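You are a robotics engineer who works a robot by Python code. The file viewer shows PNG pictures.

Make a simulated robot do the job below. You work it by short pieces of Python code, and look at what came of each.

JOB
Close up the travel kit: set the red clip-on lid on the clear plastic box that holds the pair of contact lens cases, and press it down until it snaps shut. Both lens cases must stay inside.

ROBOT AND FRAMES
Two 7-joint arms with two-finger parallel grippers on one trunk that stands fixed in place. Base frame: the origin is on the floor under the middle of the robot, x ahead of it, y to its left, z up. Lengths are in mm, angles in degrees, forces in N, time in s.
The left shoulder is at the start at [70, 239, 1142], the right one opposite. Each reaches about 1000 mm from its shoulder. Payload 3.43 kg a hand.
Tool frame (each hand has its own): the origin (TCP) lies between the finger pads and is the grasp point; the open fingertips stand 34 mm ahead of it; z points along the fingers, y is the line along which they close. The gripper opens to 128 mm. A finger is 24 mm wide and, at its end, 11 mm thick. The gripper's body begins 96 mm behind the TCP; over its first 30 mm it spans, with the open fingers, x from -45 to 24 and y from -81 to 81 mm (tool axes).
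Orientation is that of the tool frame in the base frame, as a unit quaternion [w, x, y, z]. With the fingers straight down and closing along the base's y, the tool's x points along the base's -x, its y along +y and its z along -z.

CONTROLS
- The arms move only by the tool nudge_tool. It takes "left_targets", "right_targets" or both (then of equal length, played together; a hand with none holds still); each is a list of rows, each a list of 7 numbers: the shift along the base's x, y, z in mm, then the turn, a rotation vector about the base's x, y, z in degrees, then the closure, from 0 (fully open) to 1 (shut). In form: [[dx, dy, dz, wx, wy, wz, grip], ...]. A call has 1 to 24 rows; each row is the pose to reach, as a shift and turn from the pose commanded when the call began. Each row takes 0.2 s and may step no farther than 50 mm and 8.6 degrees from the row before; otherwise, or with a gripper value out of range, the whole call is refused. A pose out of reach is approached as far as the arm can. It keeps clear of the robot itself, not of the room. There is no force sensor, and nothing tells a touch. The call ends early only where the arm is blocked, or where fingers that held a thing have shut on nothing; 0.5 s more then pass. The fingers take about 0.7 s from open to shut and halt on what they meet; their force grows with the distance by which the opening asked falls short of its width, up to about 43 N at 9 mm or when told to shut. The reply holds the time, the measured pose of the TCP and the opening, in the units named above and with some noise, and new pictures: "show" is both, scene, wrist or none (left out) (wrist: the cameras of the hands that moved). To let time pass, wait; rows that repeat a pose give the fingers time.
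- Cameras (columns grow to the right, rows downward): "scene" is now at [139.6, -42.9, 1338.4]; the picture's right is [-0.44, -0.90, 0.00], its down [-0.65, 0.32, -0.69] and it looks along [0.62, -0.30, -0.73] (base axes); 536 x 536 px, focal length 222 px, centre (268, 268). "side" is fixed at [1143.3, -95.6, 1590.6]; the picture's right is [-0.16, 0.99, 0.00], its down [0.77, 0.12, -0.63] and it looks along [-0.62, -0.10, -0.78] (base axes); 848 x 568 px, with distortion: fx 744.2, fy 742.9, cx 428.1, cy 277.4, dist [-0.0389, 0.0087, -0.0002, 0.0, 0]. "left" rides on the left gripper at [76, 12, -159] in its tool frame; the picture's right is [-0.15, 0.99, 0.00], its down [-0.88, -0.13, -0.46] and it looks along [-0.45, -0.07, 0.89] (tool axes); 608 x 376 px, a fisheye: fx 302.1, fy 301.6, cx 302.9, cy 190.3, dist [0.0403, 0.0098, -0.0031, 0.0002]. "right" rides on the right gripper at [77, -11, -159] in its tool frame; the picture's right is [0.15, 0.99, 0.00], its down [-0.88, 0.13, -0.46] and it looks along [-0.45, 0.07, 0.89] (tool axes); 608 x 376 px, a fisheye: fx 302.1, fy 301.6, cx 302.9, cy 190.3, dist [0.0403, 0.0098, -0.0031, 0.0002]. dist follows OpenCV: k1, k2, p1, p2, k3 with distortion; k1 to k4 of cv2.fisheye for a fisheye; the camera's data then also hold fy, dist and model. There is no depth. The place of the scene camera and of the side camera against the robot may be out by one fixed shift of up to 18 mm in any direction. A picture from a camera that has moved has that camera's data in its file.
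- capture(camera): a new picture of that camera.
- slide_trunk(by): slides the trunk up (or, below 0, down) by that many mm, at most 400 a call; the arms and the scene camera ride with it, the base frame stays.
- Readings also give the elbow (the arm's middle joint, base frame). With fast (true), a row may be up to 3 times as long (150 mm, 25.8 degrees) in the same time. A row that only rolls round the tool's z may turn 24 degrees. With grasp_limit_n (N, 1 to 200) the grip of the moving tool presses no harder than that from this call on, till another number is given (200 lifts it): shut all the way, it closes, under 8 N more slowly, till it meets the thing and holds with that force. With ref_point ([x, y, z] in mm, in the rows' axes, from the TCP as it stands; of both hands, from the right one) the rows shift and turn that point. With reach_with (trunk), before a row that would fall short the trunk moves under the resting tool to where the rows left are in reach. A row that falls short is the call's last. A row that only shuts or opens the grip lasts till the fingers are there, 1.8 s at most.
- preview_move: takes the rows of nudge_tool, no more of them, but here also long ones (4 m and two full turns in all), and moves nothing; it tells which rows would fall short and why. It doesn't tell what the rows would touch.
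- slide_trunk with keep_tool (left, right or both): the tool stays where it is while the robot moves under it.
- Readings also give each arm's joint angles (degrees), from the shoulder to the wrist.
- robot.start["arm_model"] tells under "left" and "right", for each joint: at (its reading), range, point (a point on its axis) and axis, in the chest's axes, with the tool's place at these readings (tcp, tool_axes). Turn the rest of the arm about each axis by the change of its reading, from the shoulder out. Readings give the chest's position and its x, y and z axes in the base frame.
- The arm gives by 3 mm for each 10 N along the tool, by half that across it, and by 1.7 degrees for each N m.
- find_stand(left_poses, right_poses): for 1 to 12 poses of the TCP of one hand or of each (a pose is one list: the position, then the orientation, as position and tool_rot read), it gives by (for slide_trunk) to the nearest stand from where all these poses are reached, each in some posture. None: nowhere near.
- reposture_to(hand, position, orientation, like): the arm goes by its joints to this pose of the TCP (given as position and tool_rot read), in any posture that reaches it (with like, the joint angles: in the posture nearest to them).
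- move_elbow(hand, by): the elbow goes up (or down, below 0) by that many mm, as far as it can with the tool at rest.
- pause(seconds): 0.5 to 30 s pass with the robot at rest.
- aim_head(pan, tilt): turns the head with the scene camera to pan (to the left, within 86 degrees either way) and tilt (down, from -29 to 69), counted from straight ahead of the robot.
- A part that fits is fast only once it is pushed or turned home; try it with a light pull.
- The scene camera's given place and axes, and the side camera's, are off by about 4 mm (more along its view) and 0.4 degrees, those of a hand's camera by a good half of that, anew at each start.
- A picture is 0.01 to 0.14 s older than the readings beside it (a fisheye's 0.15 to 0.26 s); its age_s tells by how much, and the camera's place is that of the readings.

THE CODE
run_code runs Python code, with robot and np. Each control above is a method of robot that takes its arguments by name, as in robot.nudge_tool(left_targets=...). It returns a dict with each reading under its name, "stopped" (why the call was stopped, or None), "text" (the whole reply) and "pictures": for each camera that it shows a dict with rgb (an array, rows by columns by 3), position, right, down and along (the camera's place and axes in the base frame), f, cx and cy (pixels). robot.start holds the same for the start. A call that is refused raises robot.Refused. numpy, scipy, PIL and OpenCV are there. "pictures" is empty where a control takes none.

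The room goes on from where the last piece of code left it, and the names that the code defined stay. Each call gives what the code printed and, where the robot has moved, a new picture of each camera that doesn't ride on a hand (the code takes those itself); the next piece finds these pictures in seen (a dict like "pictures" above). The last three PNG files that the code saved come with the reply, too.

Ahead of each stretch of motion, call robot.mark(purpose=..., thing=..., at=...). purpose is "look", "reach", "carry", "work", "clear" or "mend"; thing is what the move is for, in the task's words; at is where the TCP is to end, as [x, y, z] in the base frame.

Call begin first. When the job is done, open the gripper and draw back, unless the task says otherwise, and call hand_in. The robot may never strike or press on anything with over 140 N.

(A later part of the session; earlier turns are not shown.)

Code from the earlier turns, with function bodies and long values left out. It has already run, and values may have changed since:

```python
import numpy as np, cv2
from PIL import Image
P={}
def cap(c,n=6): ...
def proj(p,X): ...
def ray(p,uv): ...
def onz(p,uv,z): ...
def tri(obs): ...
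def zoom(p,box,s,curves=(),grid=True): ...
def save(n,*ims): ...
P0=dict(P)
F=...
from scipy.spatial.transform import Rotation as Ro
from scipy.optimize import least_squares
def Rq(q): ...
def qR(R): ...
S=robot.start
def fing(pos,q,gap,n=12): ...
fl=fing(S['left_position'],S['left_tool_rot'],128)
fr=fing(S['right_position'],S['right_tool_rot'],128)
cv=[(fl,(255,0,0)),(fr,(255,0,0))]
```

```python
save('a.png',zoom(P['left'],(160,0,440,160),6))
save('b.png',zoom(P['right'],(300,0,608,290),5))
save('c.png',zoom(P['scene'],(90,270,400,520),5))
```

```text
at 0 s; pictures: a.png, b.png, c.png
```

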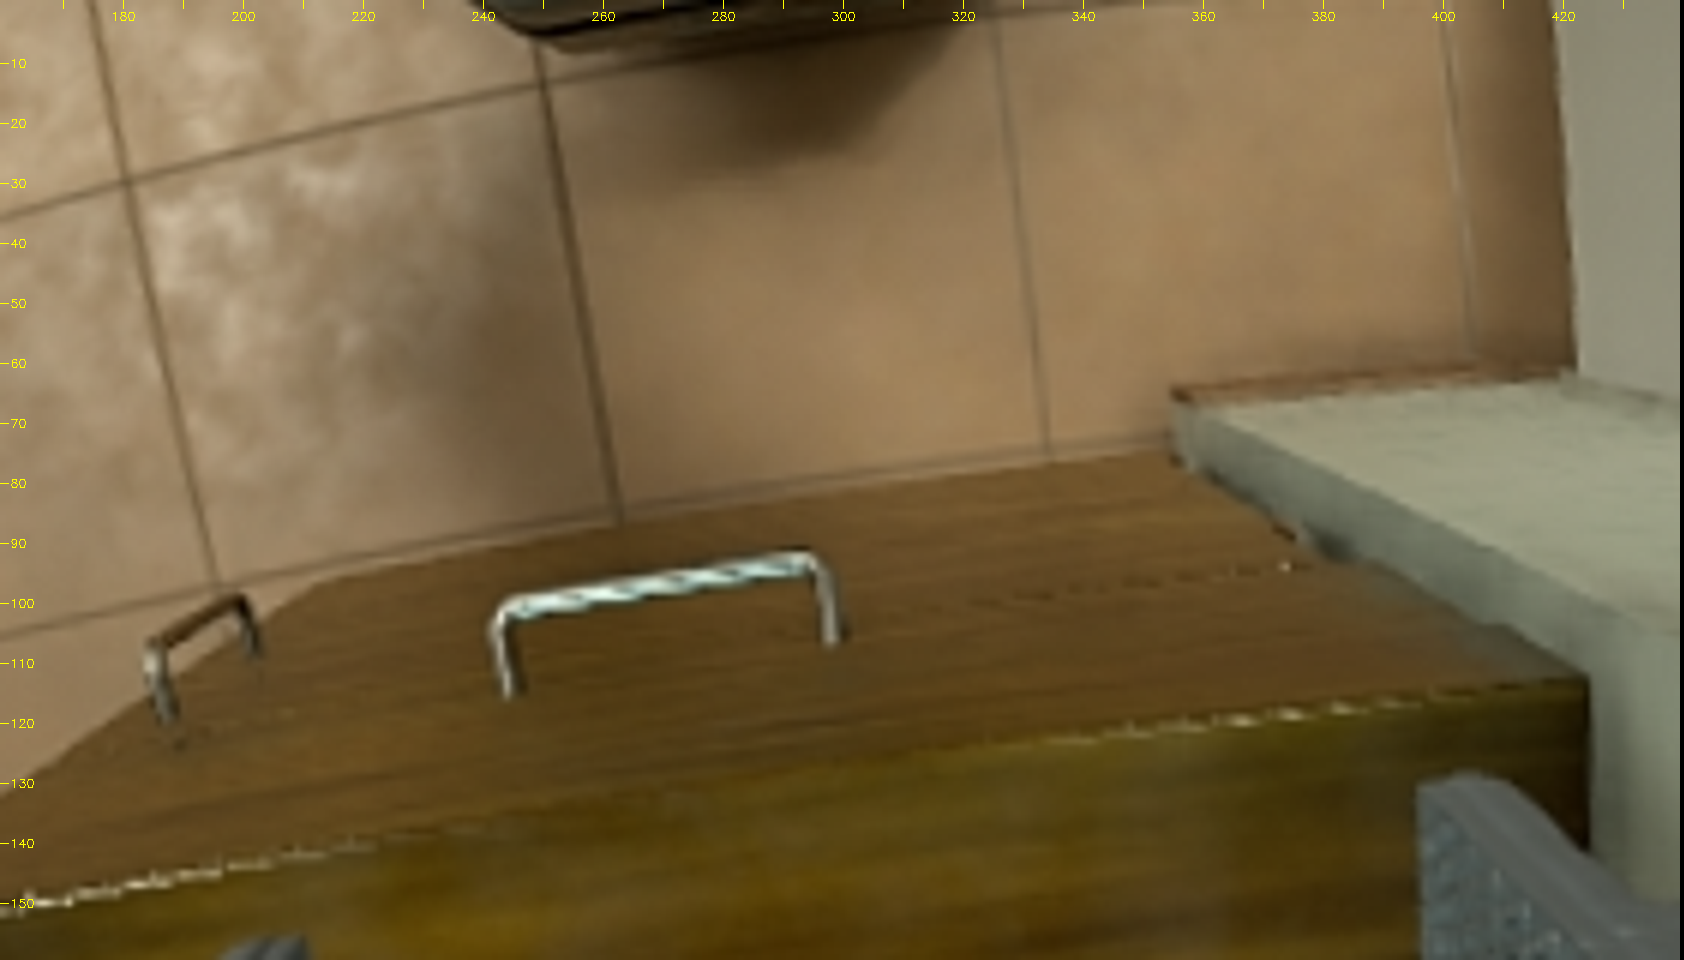

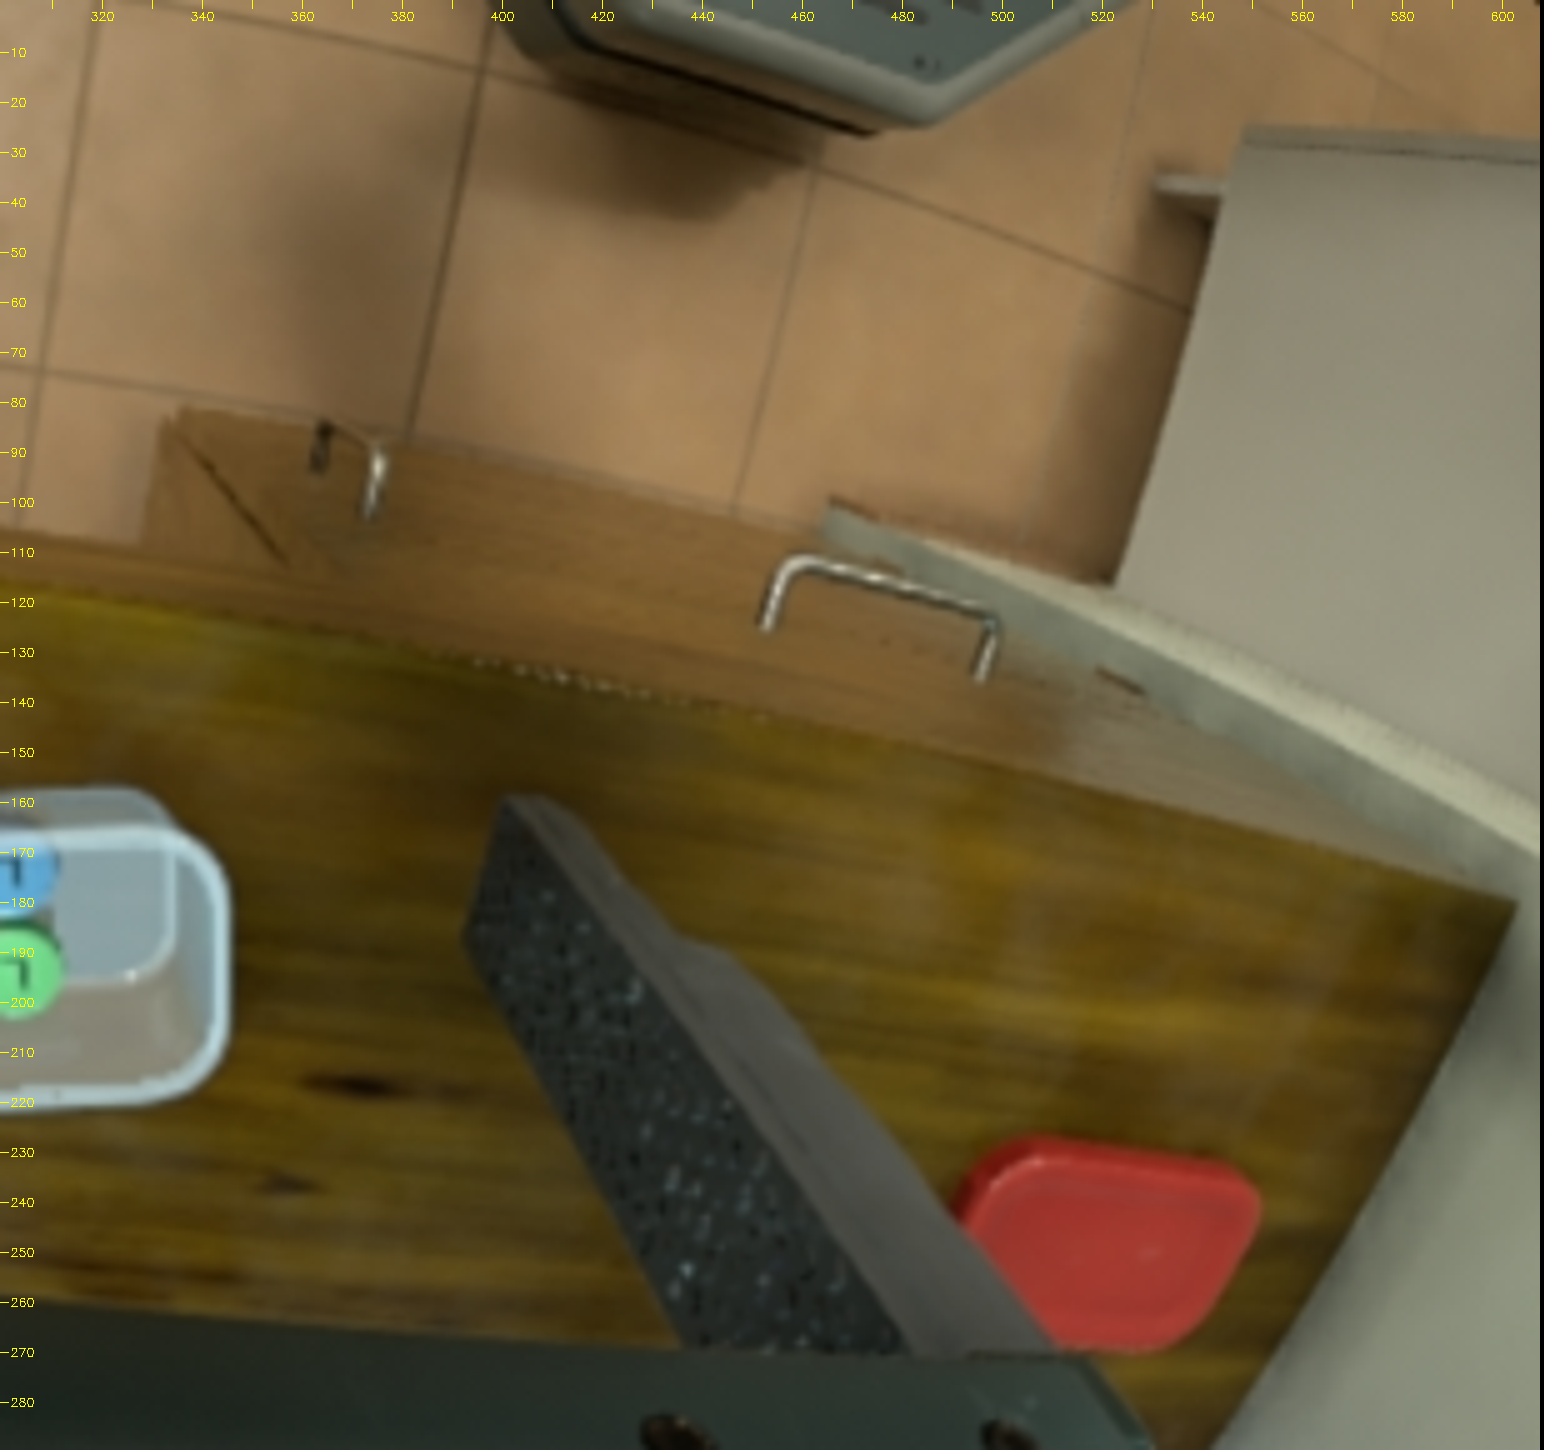

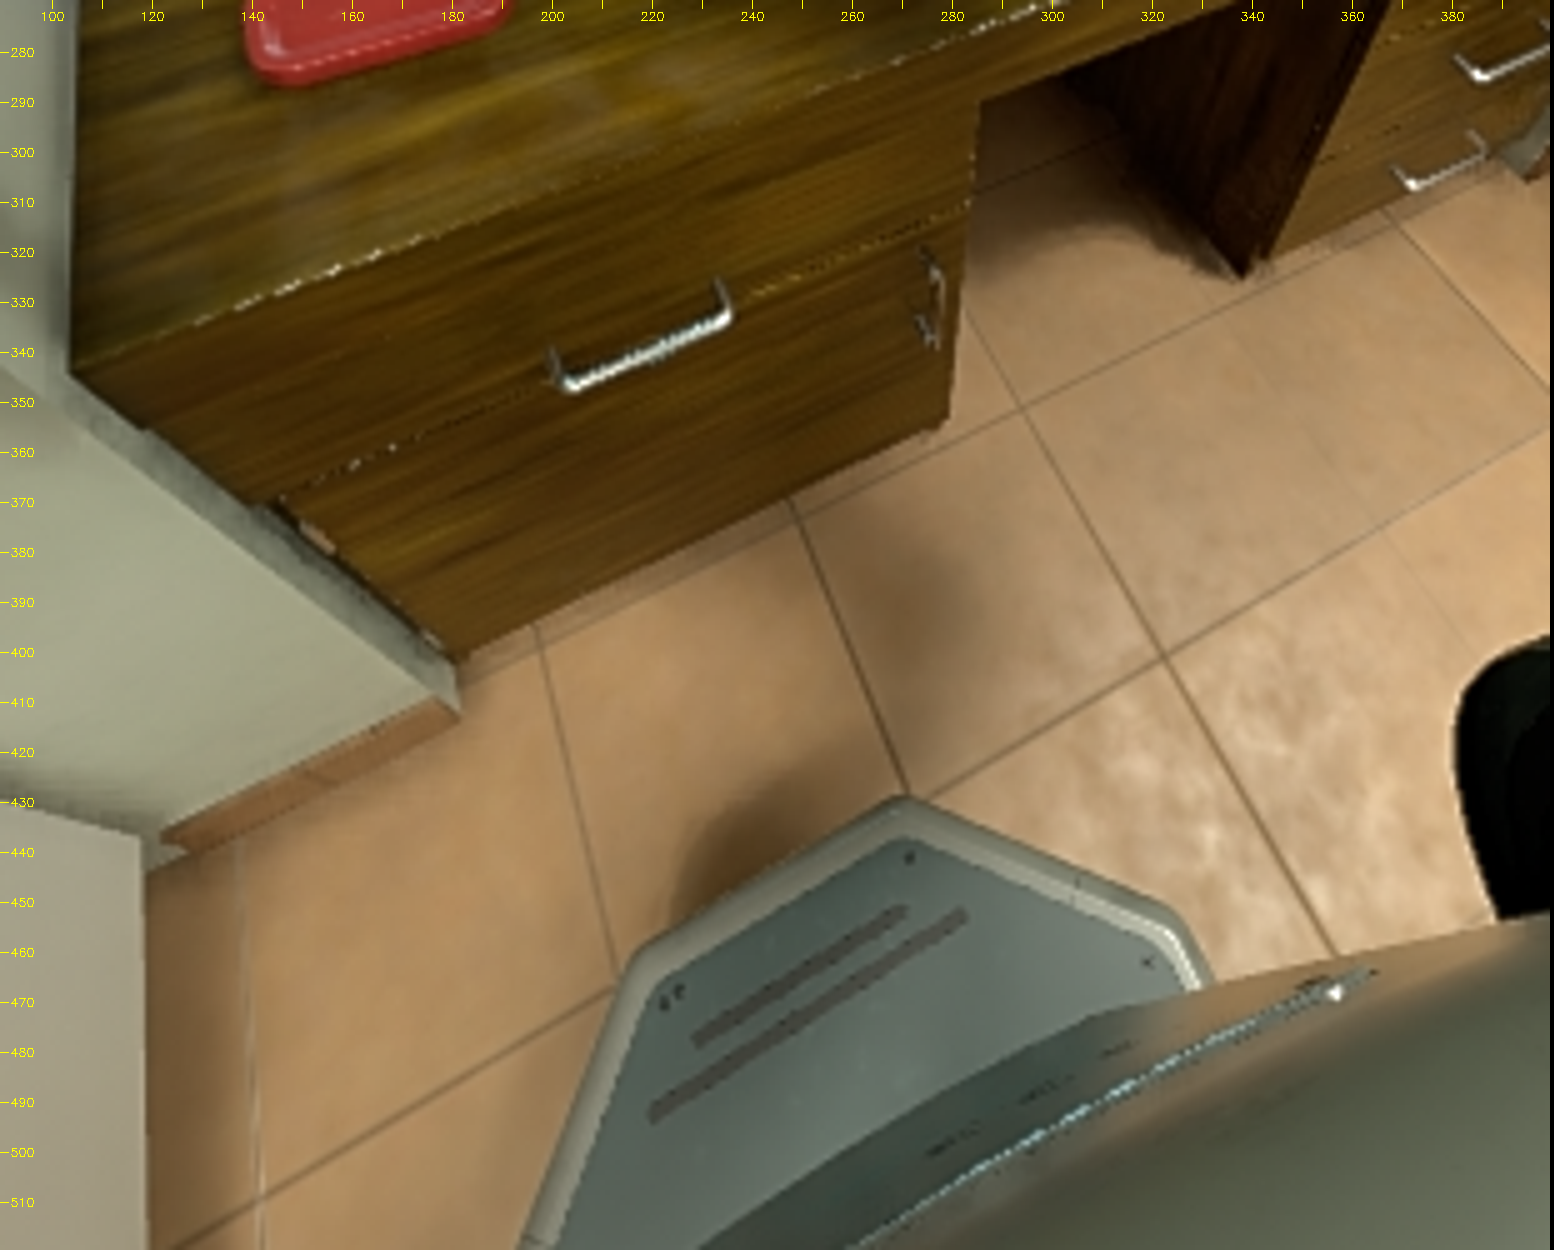

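```python
F['mark']['right']=(529.5,249.9)
F.update(tA=dict(left=(180.8,29.8),scene=(322.7,400.9)),tB=dict(left=(250,13.2),right=(396.3,13.9)),
 tC=dict(left=(195.8,97),right=(308.1,73.9),scene=(294.1,350.5)),tD=dict(left=(325.2,2),right=(462.7,33.1)),
 tE=dict(left=(262.3,84.5),scene=(248.9,371.7)),tF=dict(left=(334,73.8),scene=(197.7,396.9)),
 h1=dict(left=(244.8,115.7),right=(452.9,125.1),scene=(232.9,325.9)),h2=dict(left=(298.7,107.2),right=(495.5,135.7),scene=(199.9,339.5)),
 corner=dict(left=(424.3,112.5),right=(603.1,180.1),scene=(103.1,343.7),side=(754,385.5)),
 knot=dict(right=(371.5,216.5),scene=(262.5,249.1)),screw=dict(right=(483.5,11.9),scene=(225.3,467.9),side=(577.5,354.8)))
def T(h,x,y,z=34): return Rq(S[h+'_tool_rot'])@np.array([x,y,z])+S[h+'_position']
K=[('side',T('right',-12,-64),(137.2,167.4)),('side',T('right',12,-64),(144.7,154.1)),('side',T('right',-12,64),(244.2,179.3)),
('side',T('left',-12,-64),(583.9,154.5)),('side',T('left',-12,64),(708.3,168.3)),('side',T('left',12,64),(706.5,152.3)),
('scene',T('left',12,64),(98.4,265.9)),('scene',T('left',-12,64),(98.6,257.8)),('scene',T('left',12,-64),(174.9,244.5)),
('scene',T('right',-12,-64),(353.5,198.6)),('scene',T('right',12,-64),(359.3,202.7)),
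('left',T('left',12,-64),(210.3,155.2)),('left',T('left',-12,-64),(218.3,185.8)),('left',T('left',12,64),(395.5,130.2)),('left',T('left',-12,64),(396.6,162.3)),
('right',T('right',12,-64),(213.8,132.7)),('right',T('right',-12,-64),(213.4,164.5)),('right',T('right',12,64),(400.2,158.6)),('right',T('right',-12,64),(391.2,188.6))]
cams=['scene','side','left','right']
def corr(p,v):
    # v: shift and rotation in camera axes
    R=np.array([p['right'],p['down'],p['along']]);U,_,Vt=np.linalg.svd(R); R=U@Vt
    q=dict(p); q['position']=p['position']+v[:3]@R
    R2=Ro.from_rotvec(np.radians(v[3:6])).as_matrix()@R
    q['right'],q['down'],q['along']=R2; return q
names=list(F)
X0=np.array([tri([(P0[c],np.array(u)) for c,u in F[k].items()])[0] for k in names])
def res(x,verbose=False):
    C={c:corr(P0[c],x[6*i:6*i+6]) for i,c in enumerate(cams)}
    X=x[24:].reshape(-1,3); r=[]
    for i,c in enumerate(cams):
        v=x[6*i:6*i+6]; r+=list(v[:3]/(10 if i<2 else 2))+list(v[3:]/(.4 if i<2 else .25))
    for k,Xk in zip(names,X):
        es=[]
        for c,u in F[k].items():
            e=proj(C[c],Xk)[0]-u; es.append((c,e.round(1))); r+=list(e/(.3 if k in('R1','R2','B','G') else .5))
        if k[0]=='t': r.append(Xk[2]/2)
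        if verbose: print(k,Xk.round(1),es)
    for c,Xk,u in K:
        e=proj(C[c],Xk)[0]-u; r+=list(e/.6)
        if verbose: print(c,e.round(1))
    return np.array(r)
sol=least_squares(res,np.r_[np.zeros(24),X0.ravel()]); res(sol.x,True)
CV={c:sol.x[6*i:6*i+6] for i,c in enumerate(cams)}
C0={c:corr(P0[c],CV[c]) for c in cams}
for c in cams: print(c,CV[c].round(2),(C0[c]['position']-P0[c]['position']).round(1))
cov=np.linalg.inv(sol.jac.T@sol.jac); print(np.sqrt(np.diag(cov))[24:39].round(2))
```

```text
R1 [ 675.5 -484.   780.5] [('side', array([0.1, 0. ])), ('right', array([-0. , -0.1])), ('scene', array([-0. , -0.1])), ('left', array([-0.1,  0.1]))]
B [ 668.6 -449.9  780.5] [('side', array([-0.1,  0.1])), ('right', array([ 0.2, -0.2])), ('scene', array([ 0.2, -0.2])), ('left', array([0. , 0.2]))]
R2 [ 710.2 -477.   780.5] [('side', array([0., 0.])), ('right', array([-0. ,  0.2])), ('scene', array([0. , 0.2])), ('left', array([-0.1, -0.1]))]
G [ 703.1 -442.6  780. ] [('side', array([-0.,  0.])), ('right', array([ 0.1, -0.1])), ('scene', array([ 0.3, -0.1])), ('left', array([0.1, 0.1]))]
mark [774.4  76.5 776.3] [('side', array([-0.1, -0. ])), ('left', array([ 0.2, -0.1])), ('scene', array([0.1, 0.1])), ('right', array([0. , 0.3]))]
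tA [ 282.8 -437.6   -0.6] [('left', array([-0.3, -0.7])), ('scene', array([-0.5, -0.6]))]
tB [ 285.3 -138.8    0.3] [('left', array([0.2, 0.1])), ('right', array([-0.1, -0.1]))]
tC [ 5.825e+02 -4.368e+02  1.000e-01] [('left', array([-0.1,  0.2])), ('right', array([-0.1, -0.2])), ('scene', array([-0.4,  0.2]))]
tD [285.6 158.2  -0.4] [('left', array([-0.2, -0.1])), ('right', array([0.2, 0.2]))]
tE [ 5.848e+02 -1.405e+02  3.000e-01] [('left', array([0.1, 0.4])), ('scene', array([0.2, 0.5]))]
tF [5.839e+02 1.571e+02 5.000e-01] [('left', array([-0. ,  0.7])), ('scene', array([0.2, 0.8]))]
h1 [ 585.8 -108.7  570.2] [('left', array([ 0.1, -0.5])), ('right', array([-0.2,  0.2])), ('scene', array([-0.1, -0.5]))]
h2 [585.8  19.5 570.1] [('left', array([ 0.1, -0.4])), ('right', array([-0.1,  0.1])), ('scene', array([-0. , -0.4]))]
corner [583.8 248.9 753.8] [('left', array([0.5, 0.1])), ('right', array([0.1, 0.2])), ('scene', array([0.1, 0.3])), ('side', array([-0.4,  0. ]))]
knot [ 743.1 -312.6  756.5] [('right', array([0.1, 0.2])), ('scene', array([0.4, 0.4]))]
screw [232.6  84.4 251.4] [('right', array([-0.1, -0.3])), ('scene', array([-0. , -0.2])), ('side', array([0.2, 0. ]))]
side [0.  0.2]
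side [ 0.7 -0.4]
side [-0.9 -0.1]
side [0.6 0.3]
side [ 0.  -0.6]
side [-0.   0.1]
scene [-0.4  0.1]
scene [-0.1 -0.6]
scene [-0.1  0.3]
scene [-0.3  0.3]
scene [-0.5  0.1]
left [-0. -0.]
left [ 0.6 -0.2]
left [-0.3 -0.1]
left [-0.6  0.3]
right [ 0.4 -0.2]
right [-0.2  0.8]
right [-0.4 -0.4]
right [-0.2 -0. ]
scene [ -2.31 -10.22  -1.81   0.31  -0.08   0.2 ] [ 6.6 -0.6  8.3]
side [ 2.44 -7.19 -5.35  0.13  0.12 -0.02] [-2.6  2.1  8.7]
left [-0.07  0.89  2.16  0.32 -0.04  0.32] [ 1.7 -0.3 -1.5]
right [-2.73  0.46  2.04 -0.08 -0.04 -0.21] [ 1.7 -2.5 -1.6]
[0.72 0.51 0.86 0.71 0.49 0.83 0.72 0.53 0.87 0.72 0.5  0.85 0.95 0.64
 1.27]
at 0 s; pictures: none, as the robot has not moved
```

```python
from scipy.spatial import ConvexHull
from scipy.ndimage import map_coordinates, gaussian_filter
def rr(cx,cy,z,yaw,L,W,r,n=10,m=0):
    # long axis along y at yaw 0
    pts=[]
    for k,(sx,sy) in enumerate([(1,1),(-1,1),(-1,-1),(1,-1)]):
        a=np.radians(np.linspace(90*k,90*k+90,n))
        pts.append(np.c_[sx*(W/2-r)+r*np.cos(a),sy*(L/2-r)+r*np.sin(a)])
    if m:
        o=[]
        for k in range(4): o+= [pts[k],np.linspace(pts[k][-1],pts[(k+1)%4][0],(m if k%2==0 else 2*m)+2)[1:-1]]
        pts=o
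    q=np.vstack(pts); c,s=np.cos(np.radians(yaw)),np.sin(np.radians(yaw))
    return np.c_[cx+c*q[:,0]-s*q[:,1],cy+s*q[:,0]+c*q[:,1],np.full(len(q),z)]
def hulld(uv,pts):
    h=ConvexHull(uv); return (pts@h.equations[:,:2].T+h.equations[:,2]).max(1)
def redc(p,box,s=4):
    x0,y0,x1,y1=box
    a=cv2.resize(p['rgb'][y0:y1,x0:x1].astype(np.float32),None,fx=s,fy=s,interpolation=cv2.INTER_CUBIC)
    v=(a[...,0]-a[...,1])/(a[...,0]+a[...,1]+8)
    m=((v>0.3)|((a[...,0]-a[...,1])>48)).astype(np.uint8)
    m=cv2.morphologyEx(m,cv2.MORPH_OPEN,np.ones((5,5)))
    c=max(cv2.findContours(m,cv2.RETR_EXTERNAL,cv2.CHAIN_APPROX_NONE)[0],key=cv2.contourArea)[:,0]
    return ((c+.5)/s-.5+[x0,y0])[::6]
LB={'side':(510,440,700,568),'left':(270,185,385,260),'scene':(130,248,200,296),'right':(480,215,565,280)}
LC={c:redc(C0[c],b) for c,b in LB.items()}
u=LC['right']; LC['right']=u[(u[:,1]<266)&((u[:,0]-492)*29/21+238>u[:,1])]
def lidm(x,m=0):
    cx,cy,yaw,L,W,r,z0,z1,d0=x
    return [rr(cx,cy,z0,yaw,L-2*d0,W-2*d0,r-d0,m=m),rr(cx,cy,z1-2,yaw,L,W,r,m=m),rr(cx,cy,z1,yaw,L-4,W-4,r-2,m=m)]
def rl(x):
    M=np.vstack(lidm(x)); return np.concatenate([hulld(proj(C0[c],M),LC[c]) for c in LC]+[[x[8]*3]])
sl=least_squares(rl,[775,50,0,165,100,25,757,778,0],loss='soft_l1',f_scale=.5); print(sl.x.round(1),np.std(sl.fun))
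def ovl(c,b,s):
    im=zoom(C0[c],b,s,[(M,col) for M,col in zip(lidm(sl.x,8),[(0,255,0),(0,255,255),(255,255,255)])])
    for a in (LC[c]-b[:2]+.5)*s: cv2.circle(im,(int(a[0]),int(a[1])),1,(0,0,255),-1)
    return im
save('a.png',ovl('side',LB['side'],5),ovl('left',LB['left'],7))
save('b.png',ovl('scene',LB['scene'],12),ovl('right',LB['right'],10))
```

```text
[779.7  48.9   0.9 171.3  96.6  30.5 757.2 781.1  -0.8] 0.7929239003160863
at 0 s; pictures: a.png, b.png
```

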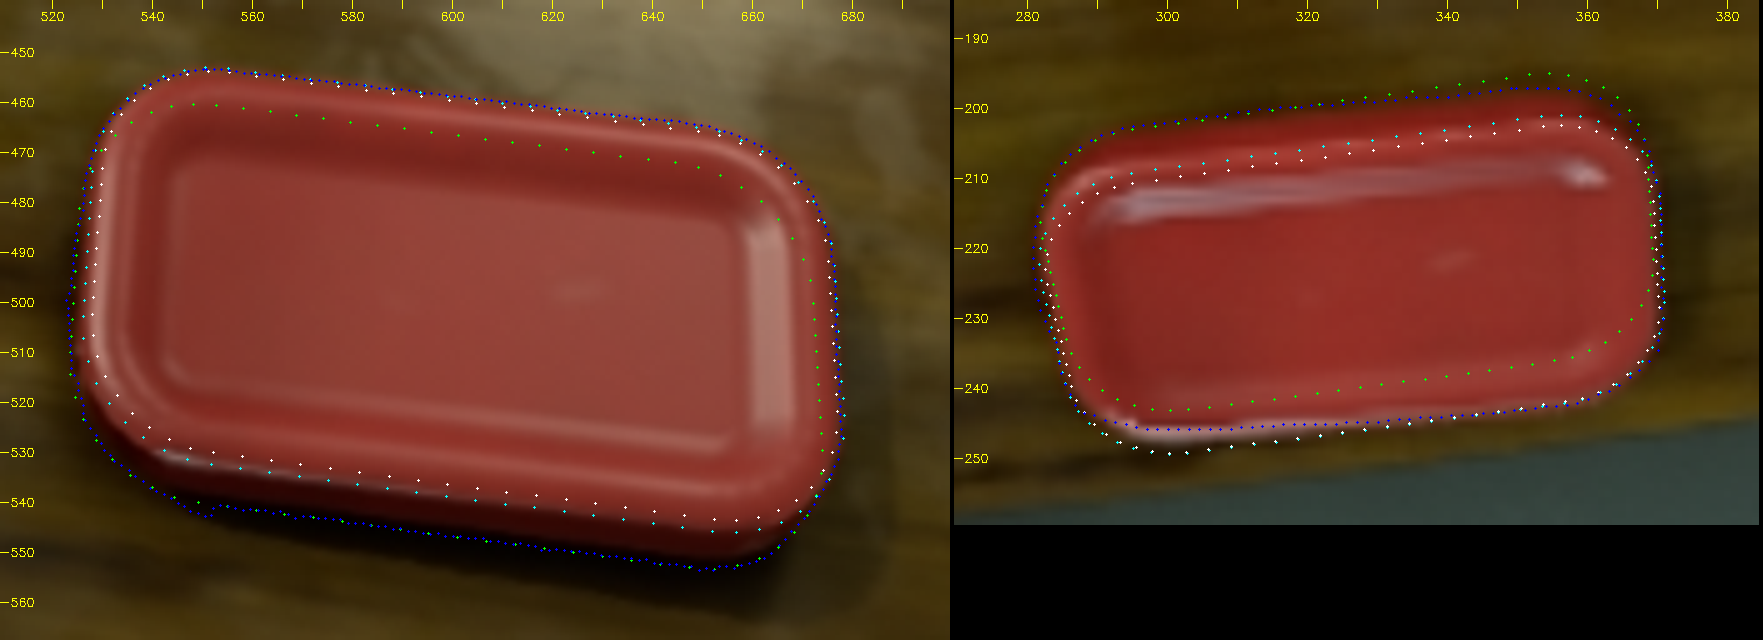

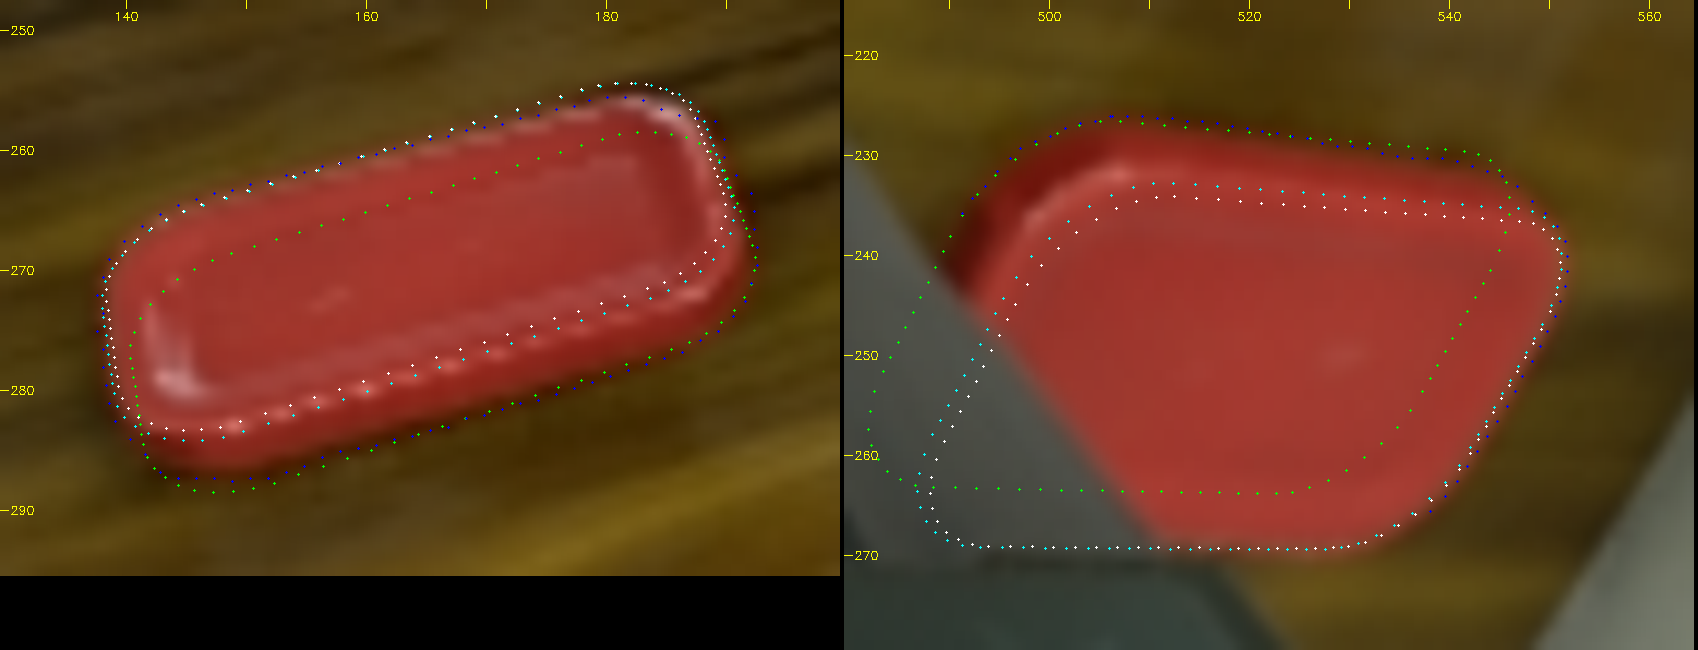

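```python
def silh(p,M,step=2.):
    uv=proj(p,M); h=ConvexHull(uv); v=uv[h.vertices]; v=np.vstack([v,v[:1]])
    d=np.r_[0,np.cumsum(np.linalg.norm(np.diff(v,axis=0),axis=1))]
    t=np.arange(0,d[-1],step); f=lambda t:np.c_[np.interp(t%d[-1],d,v[:,0]),np.interp(t%d[-1],d,v[:,1])]
    q=f(t); tg=f(t+1.5)-f(t-1.5); tg/=np.linalg.norm(tg,axis=1,keepdims=True)
    return q,np.c_[tg[:,1],-tg[:,0]]
def edges(p,q,n,fun,w=3.,thr=3):
    a=gaussian_filter(fun(p['rgb'].astype(float)),.5); s=np.arange(-w,w+.01,.1)
    pts=q[:,None,:]+s[None,:,None]*n[:,None,:]
    v=map_coordinates(a,[pts[...,1],pts[...,0]],order=3,mode='nearest'); g=-np.gradient(v,.1,axis=1)
    i=g.argmax(1); ok=(g.max(1)>thr)&(i>0)&(i<len(s)-1)
    return (q+s[i][:,None]*n)[ok]
redf=lambda a:a[...,0]-.6*a[...,1]+.3*a[...,2]
redg=lambda a:a[...,0]-a[...,1]
x=np.array([779,49,2.5,168,94,27,759,780,0])
for it in range(3):
    for c in LB:
        q,n=silh(C0[c],np.vstack(lidm(x))); LC[c]=edges(C0[c],q,n,redg if c in('side','right') else redf)
    u=LC['right']; LC['right']=u[(u[:,1]<266)&((u[:,0]-492)*29/21+238>u[:,1])]
    sl=least_squares(rl,x,loss='soft_l1',f_scale=.3); x=sl.x; print(x.round(1),np.std(sl.fun))
LID0=x.copy()
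def gam(p,g=.5):
    q=dict(p); q['rgb']=(255*(p['rgb']/255.)**g).astype(np.uint8); return q
save('a.png',ovl('side',LB['side'],5),ovl('left',LB['left'],7))
save('b.png',zoom(gam(C0['side']),LB['side'],5),zoom(gam(C0['scene']),LB['scene'],12))
# box rim: centre line picked by hand
def Z(pts,off,x0,y0,s): return (np.array(pts,float)-[off,0])/s-.5+[x0,y0]
RB={'side':Z([(262,112),(386,106),(515,102),(645,98),(770,93),(835,112),(863,165),(860,250),(849,340),(820,405),(760,440),(680,450),(330,463),(190,466),(115,452),(80,400),(90,320),(115,225),(150,160),(200,124)],0,115,310,6),
'right':Z([(1165,187),(1250,182),(1600,161),(1700,156),(1765,180),(1799,240),(1802,330),(1799,420),(1775,480),(1720,513),(1600,521),(1400,533),(1200,543),(1120,528),(1070,470),(1050,380),(1037,280),(1060,222),(1110,194)],964,225,145,7),
'scene':Z([(718,207),(740,180),(800,150),(860,120),(920,92),(965,84),(1010,103),(1050,130),(1083,158),(1060,190),(1010,218),(760,255),(800,285),(730,232)],634,275,215,9),
'left':Z([(1251,275),(1262,247),(1320,215),(1400,176),(1470,142),(1625,290),(1651,340),(1640,377),(1580,402),(1500,430),(1420,459),(1375,453),(1335,418),(1290,350)],1178,45,180,7)}
def curved(uv,pts):
    a=uv;b=np.roll(uv,-1,0);d=b-a
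    t=np.clip(((pts[:,None]-a)*d).sum(2)/np.maximum((d*d).sum(1),1e-9),0,1)
    e=pts[:,None]-(a+t[...,None]*d); D=np.linalg.norm(e,axis=2); i=D.argmin(1); k=np.arange(len(pts))
    return D[k,i]*np.sign(d[i,0]*e[k,i,1]-d[i,1]*e[k,i,0])
def rb(x): return np.concatenate([curved(proj(C0[c],rr(*x,m=6)),RB[c]) for c in RB])
sb=least_squares(rb,[690,-465,815,11,155,85,22]); print(sb.x.round(1),np.std(sb.fun)); BOX0=sb.x.copy()
cv=[(rr(*sb.x,m=8),(255,0,0))]
save('c.png',zoom(C0['side'],(115,310,275,415),5,cv),zoom(C0['right'],(225,145,355,235),5,cv),zoom(C0['scene'],(275,215,335,265),7,cv))
```

```text
[ 7.797e+02  4.890e+01  1.000e+00  1.698e+02  9.590e+01  3.020e+01
  7.601e+02  7.818e+02 -2.000e-01] 0.7080516278998449
[ 7.796e+02  4.890e+01  1.000e+00  1.696e+02  9.560e+01  2.990e+01
  7.600e+02  7.820e+02 -3.000e-01] 0.7002825325766289
[ 7.796e+02  4.890e+01  1.000e+00  1.696e+02  9.550e+01  2.970e+01
  7.598e+02  7.820e+02 -3.000e-01] 0.6783368807238269
[ 689.6 -462.8  817.1   11.7  157.8   86.7   23.9] 0.33098520005605664
at 0 s; pictures: a.png, b.png, c.png
```

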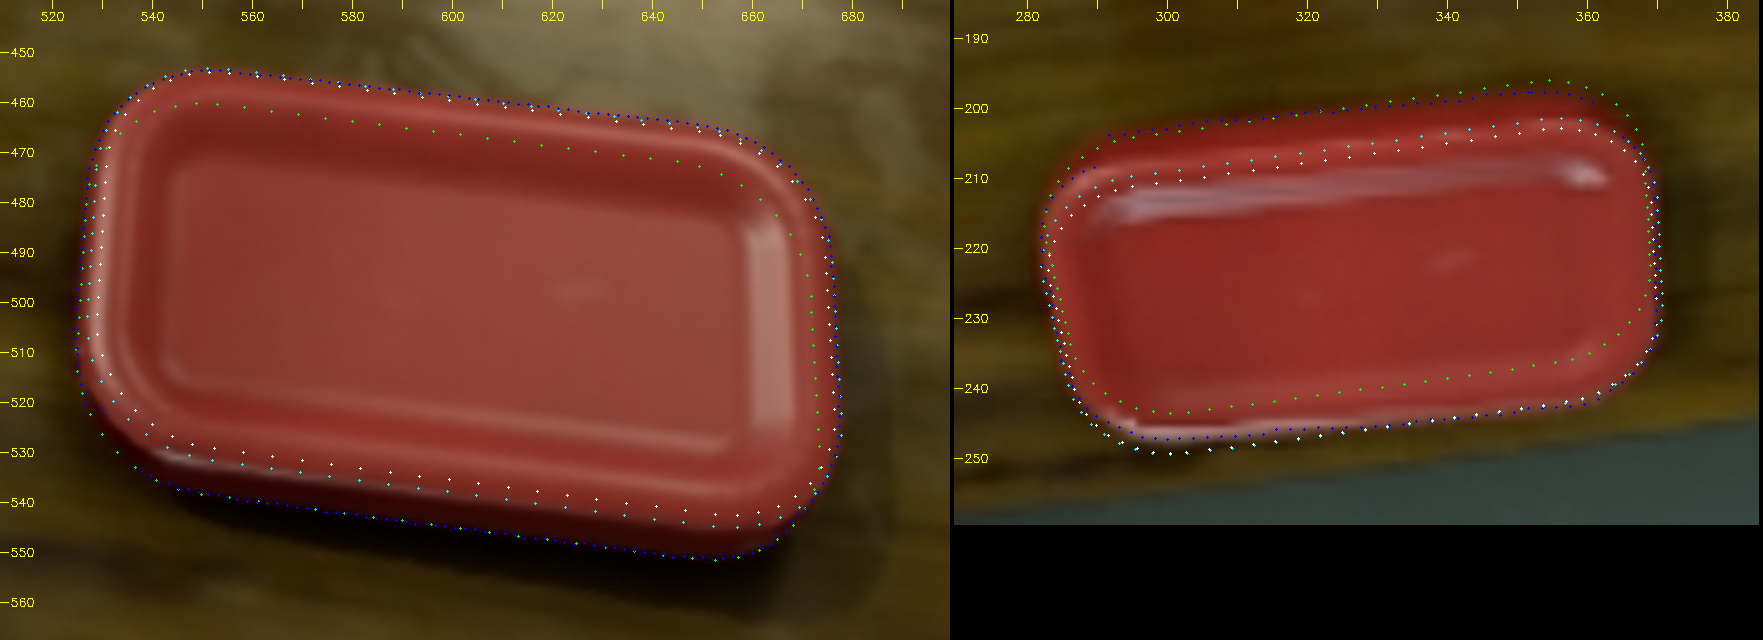

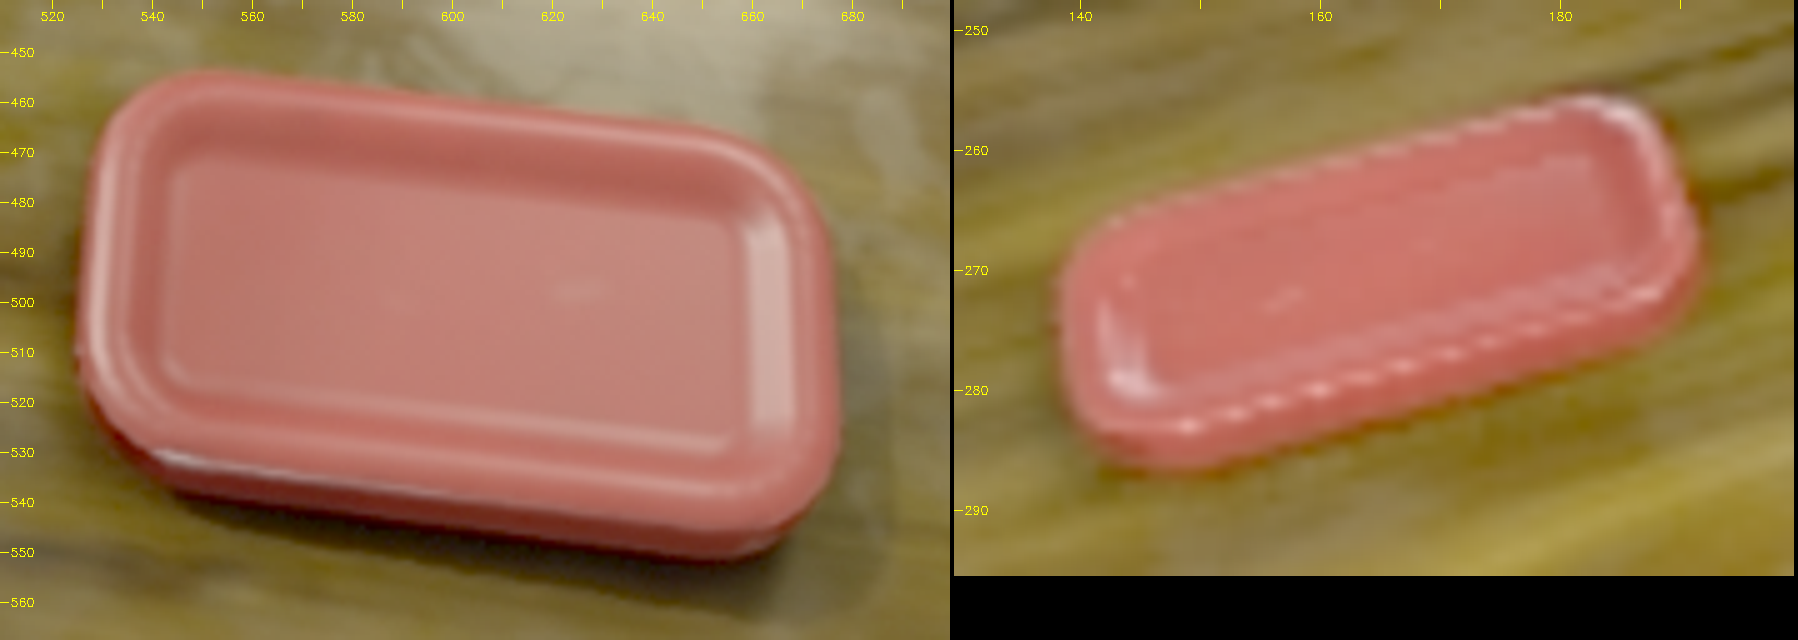

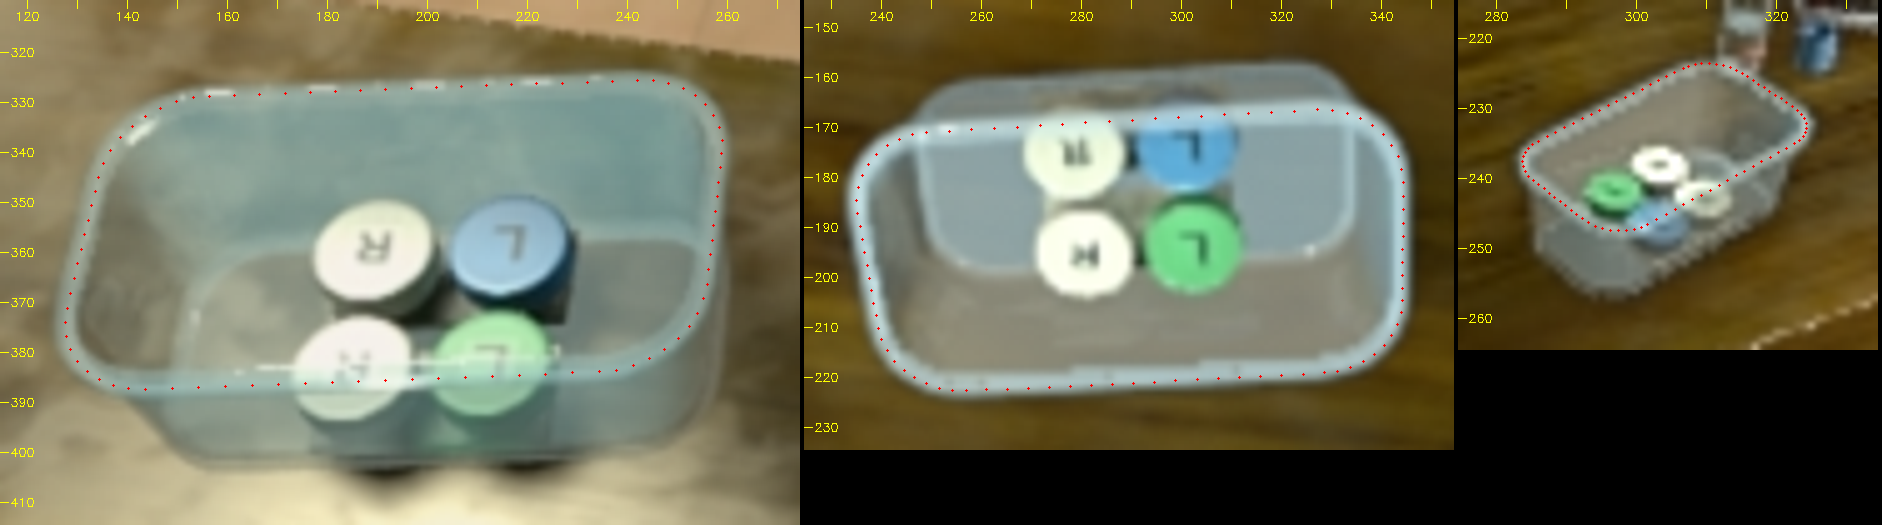

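```python
np.set_printoptions(suppress=True,linewidth=160)
def lidR(x): return Ro.from_euler('ZXY',[x[3],x[4],x[5]],degrees=True).as_matrix()
def lidm(x,m=0):
    cx,cy,z1,yaw,rx,ry,L,W,r,h,d0=x
    R=lidR(x)
    return [a@R.T+[cx,cy,z1] for a in (rr(0,0,-h,0,L-2*d0,W-2*d0,r-d0,m=m),rr(0,0,-2,0,L,W,r,m=m),rr(0,0,0,0,L-4,W-4,r-2,m=m))]
def rl(x):
    M=np.vstack(lidm(x)); return np.concatenate([hulld(proj(C0[c],M),LC[c]) for c in LC]+[[x[10]*1]])
x=np.array([779,49,780,2,3,0,168,94,27,20,0])
for it in range(4):
    for c in LB:
        q,n=silh(C0[c],np.vstack(lidm(x))); LC[c]=edges(C0[c],q,n,redg if c in('side','right') else redf)
    u=LC['right']; LC['right']=u[(u[:,1]<266)&((u[:,0]-492)*29/21+238>u[:,1])]
    sl=least_squares(rl,x,loss='soft_l1',f_scale=.3); x=sl.x; print(x.round(1),np.std(sl.fun))
print(np.sqrt(np.diag(np.linalg.inv(sl.jac.T@sl.jac))).round(2)*.3)
LID0=x.copy()
save('a.png',ovl('side',LB['side'],5),ovl('left',LB['left'],7))
save('b.png',ovl('scene',LB['scene'],12),ovl('right',LB['right'],10))
```

```text
[779.8  48.  778.1  -0.    3.4   0.7 170.7  99.4  31.2  17.8   1.6] 0.4072978799085024
[779.8  48.  778.   -0.1   3.4   0.6 170.6  99.5  31.1  17.4   1.5] 0.44197521325606676
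[779.8  48.  778.   -0.1   3.4   0.6 170.6  99.5  31.1  17.4   1.5] 0.44295171283308976
[779.8  48.  778.   -0.1   3.4   0.6 170.6  99.4  31.   17.5   1.5] 0.4460747781953709
[0.066 0.051 0.216 0.06  0.102 0.183 0.123 0.285 0.237 0.546 0.201]
at 0 s; pictures: a.png, b.png
```

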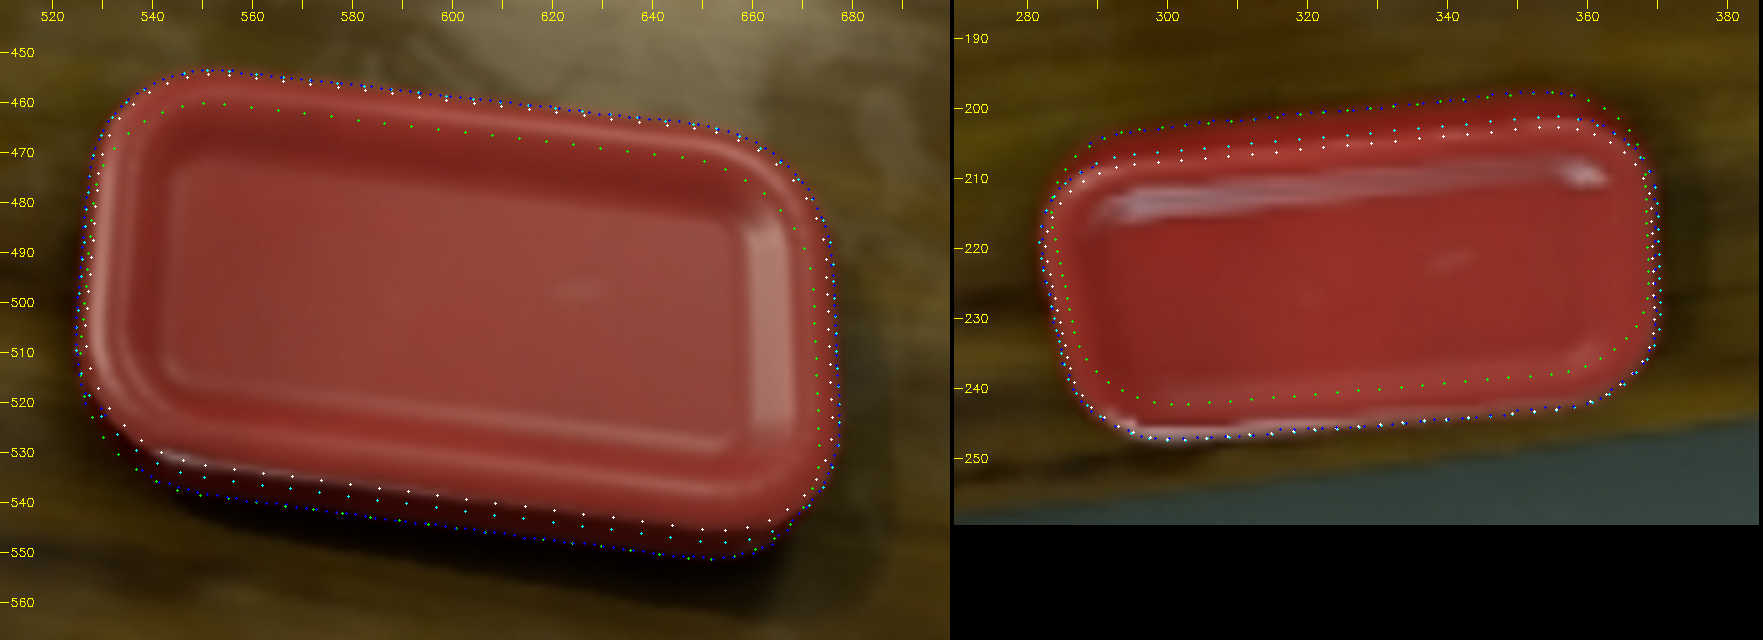

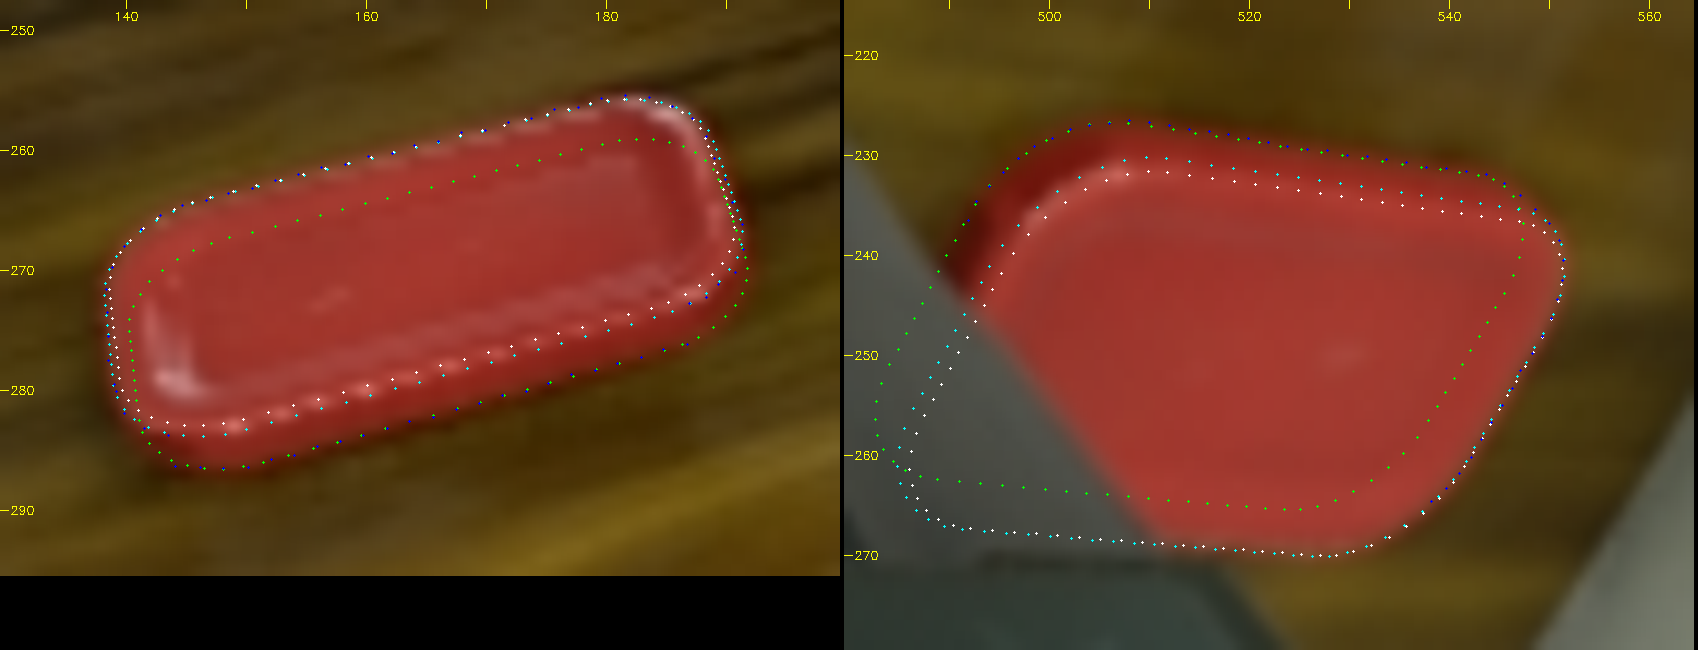

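```python
def toolR(yaw,tilt):
    t=np.radians(tilt)
    x=np.array([0,np.cos(t),np.sin(t)]); z=np.array([0,np.sin(t),-np.cos(t)]); y=np.cross(z,x)
    return Ro.from_euler('z',yaw,degrees=True).as_matrix()@np.c_[x,y,z]
cmdP=np.array(S['right_position']); cmdR=Rq(S['right_tool_rot'])
def row(p,R,g): return [*map(float,np.array(p)-cmdP),*map(float,np.degrees(Ro.from_matrix(R@cmdR.T).as_rotvec())),float(g)]
for tilt in (0,10,15,20,25,30):
    R=toolR(0,tilt); pg=np.array([779.8,48,762])-34*R[:,2]
    R2=toolR(11.7,tilt-3.4); pb=np.array([689.6,-462.8,806])-34*R2[:,2]
    r=robot.preview_move(right_targets=[row(pg+[0,0,70],R,0),row(pg,R,0),row(pg+[0,0,100],R,0),row(pb+[0,0,50],R2,0),row(pb-[0,0,15],R2,0)])
    print(tilt,r['text'])
    print(robot.find_stand(right_poses=[[*pg,*qR(R)],[*pb,*qR(R2)]])['text'])
for k,o in dict(smalltop=[('side',(54,406)),('left',(66,270))],smallbase=[('side',(77,437)),('right',(213,224))],bigtop=[('scene',(342.5,171)),('left',(11,308))],capped=[('side',(45,547)),('scene',(285,193.5))]).items():
    print(k,tri([(C0[c],np.array(u)) for c,u in o]))
```

```text
0 right hand would fall short: row 2, 3 (row 2: the arm would meet the other arm; short by 66.0 mm and 0.0 degrees; another posture of the arm reaches the last pose; with reach_with the robot looks for a place from which the rows are in reach)
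by: None
10 every row is in reach
by: None
15 every row is in reach
by: None
20 every row is in reach
by: None
25 every row is in reach
by: None
30 every row is in reach
by: -100.0
smalltop (array([ 799.03115366, -584.60282663,  838.59053342]), [array([3.2, 3.7]), array([-2.2,  0.2])])
smallbase (array([ 796.24502216, -591.91452752,  761.67728953]), [array([0., 0.]), array([-0.,  0.])])
bigtop (array([ 814.04692854, -699.15727966,  966.31251894]), [array([-0.1,  0.5]), array([-0.4,  0.7])])
capped (array([ 951.94149251, -520.93676181,  845.5939068 ]), [array([-0.7, -0.4]), array([-0.2,  0.1])])
at 0 s; pictures: scene, side
```

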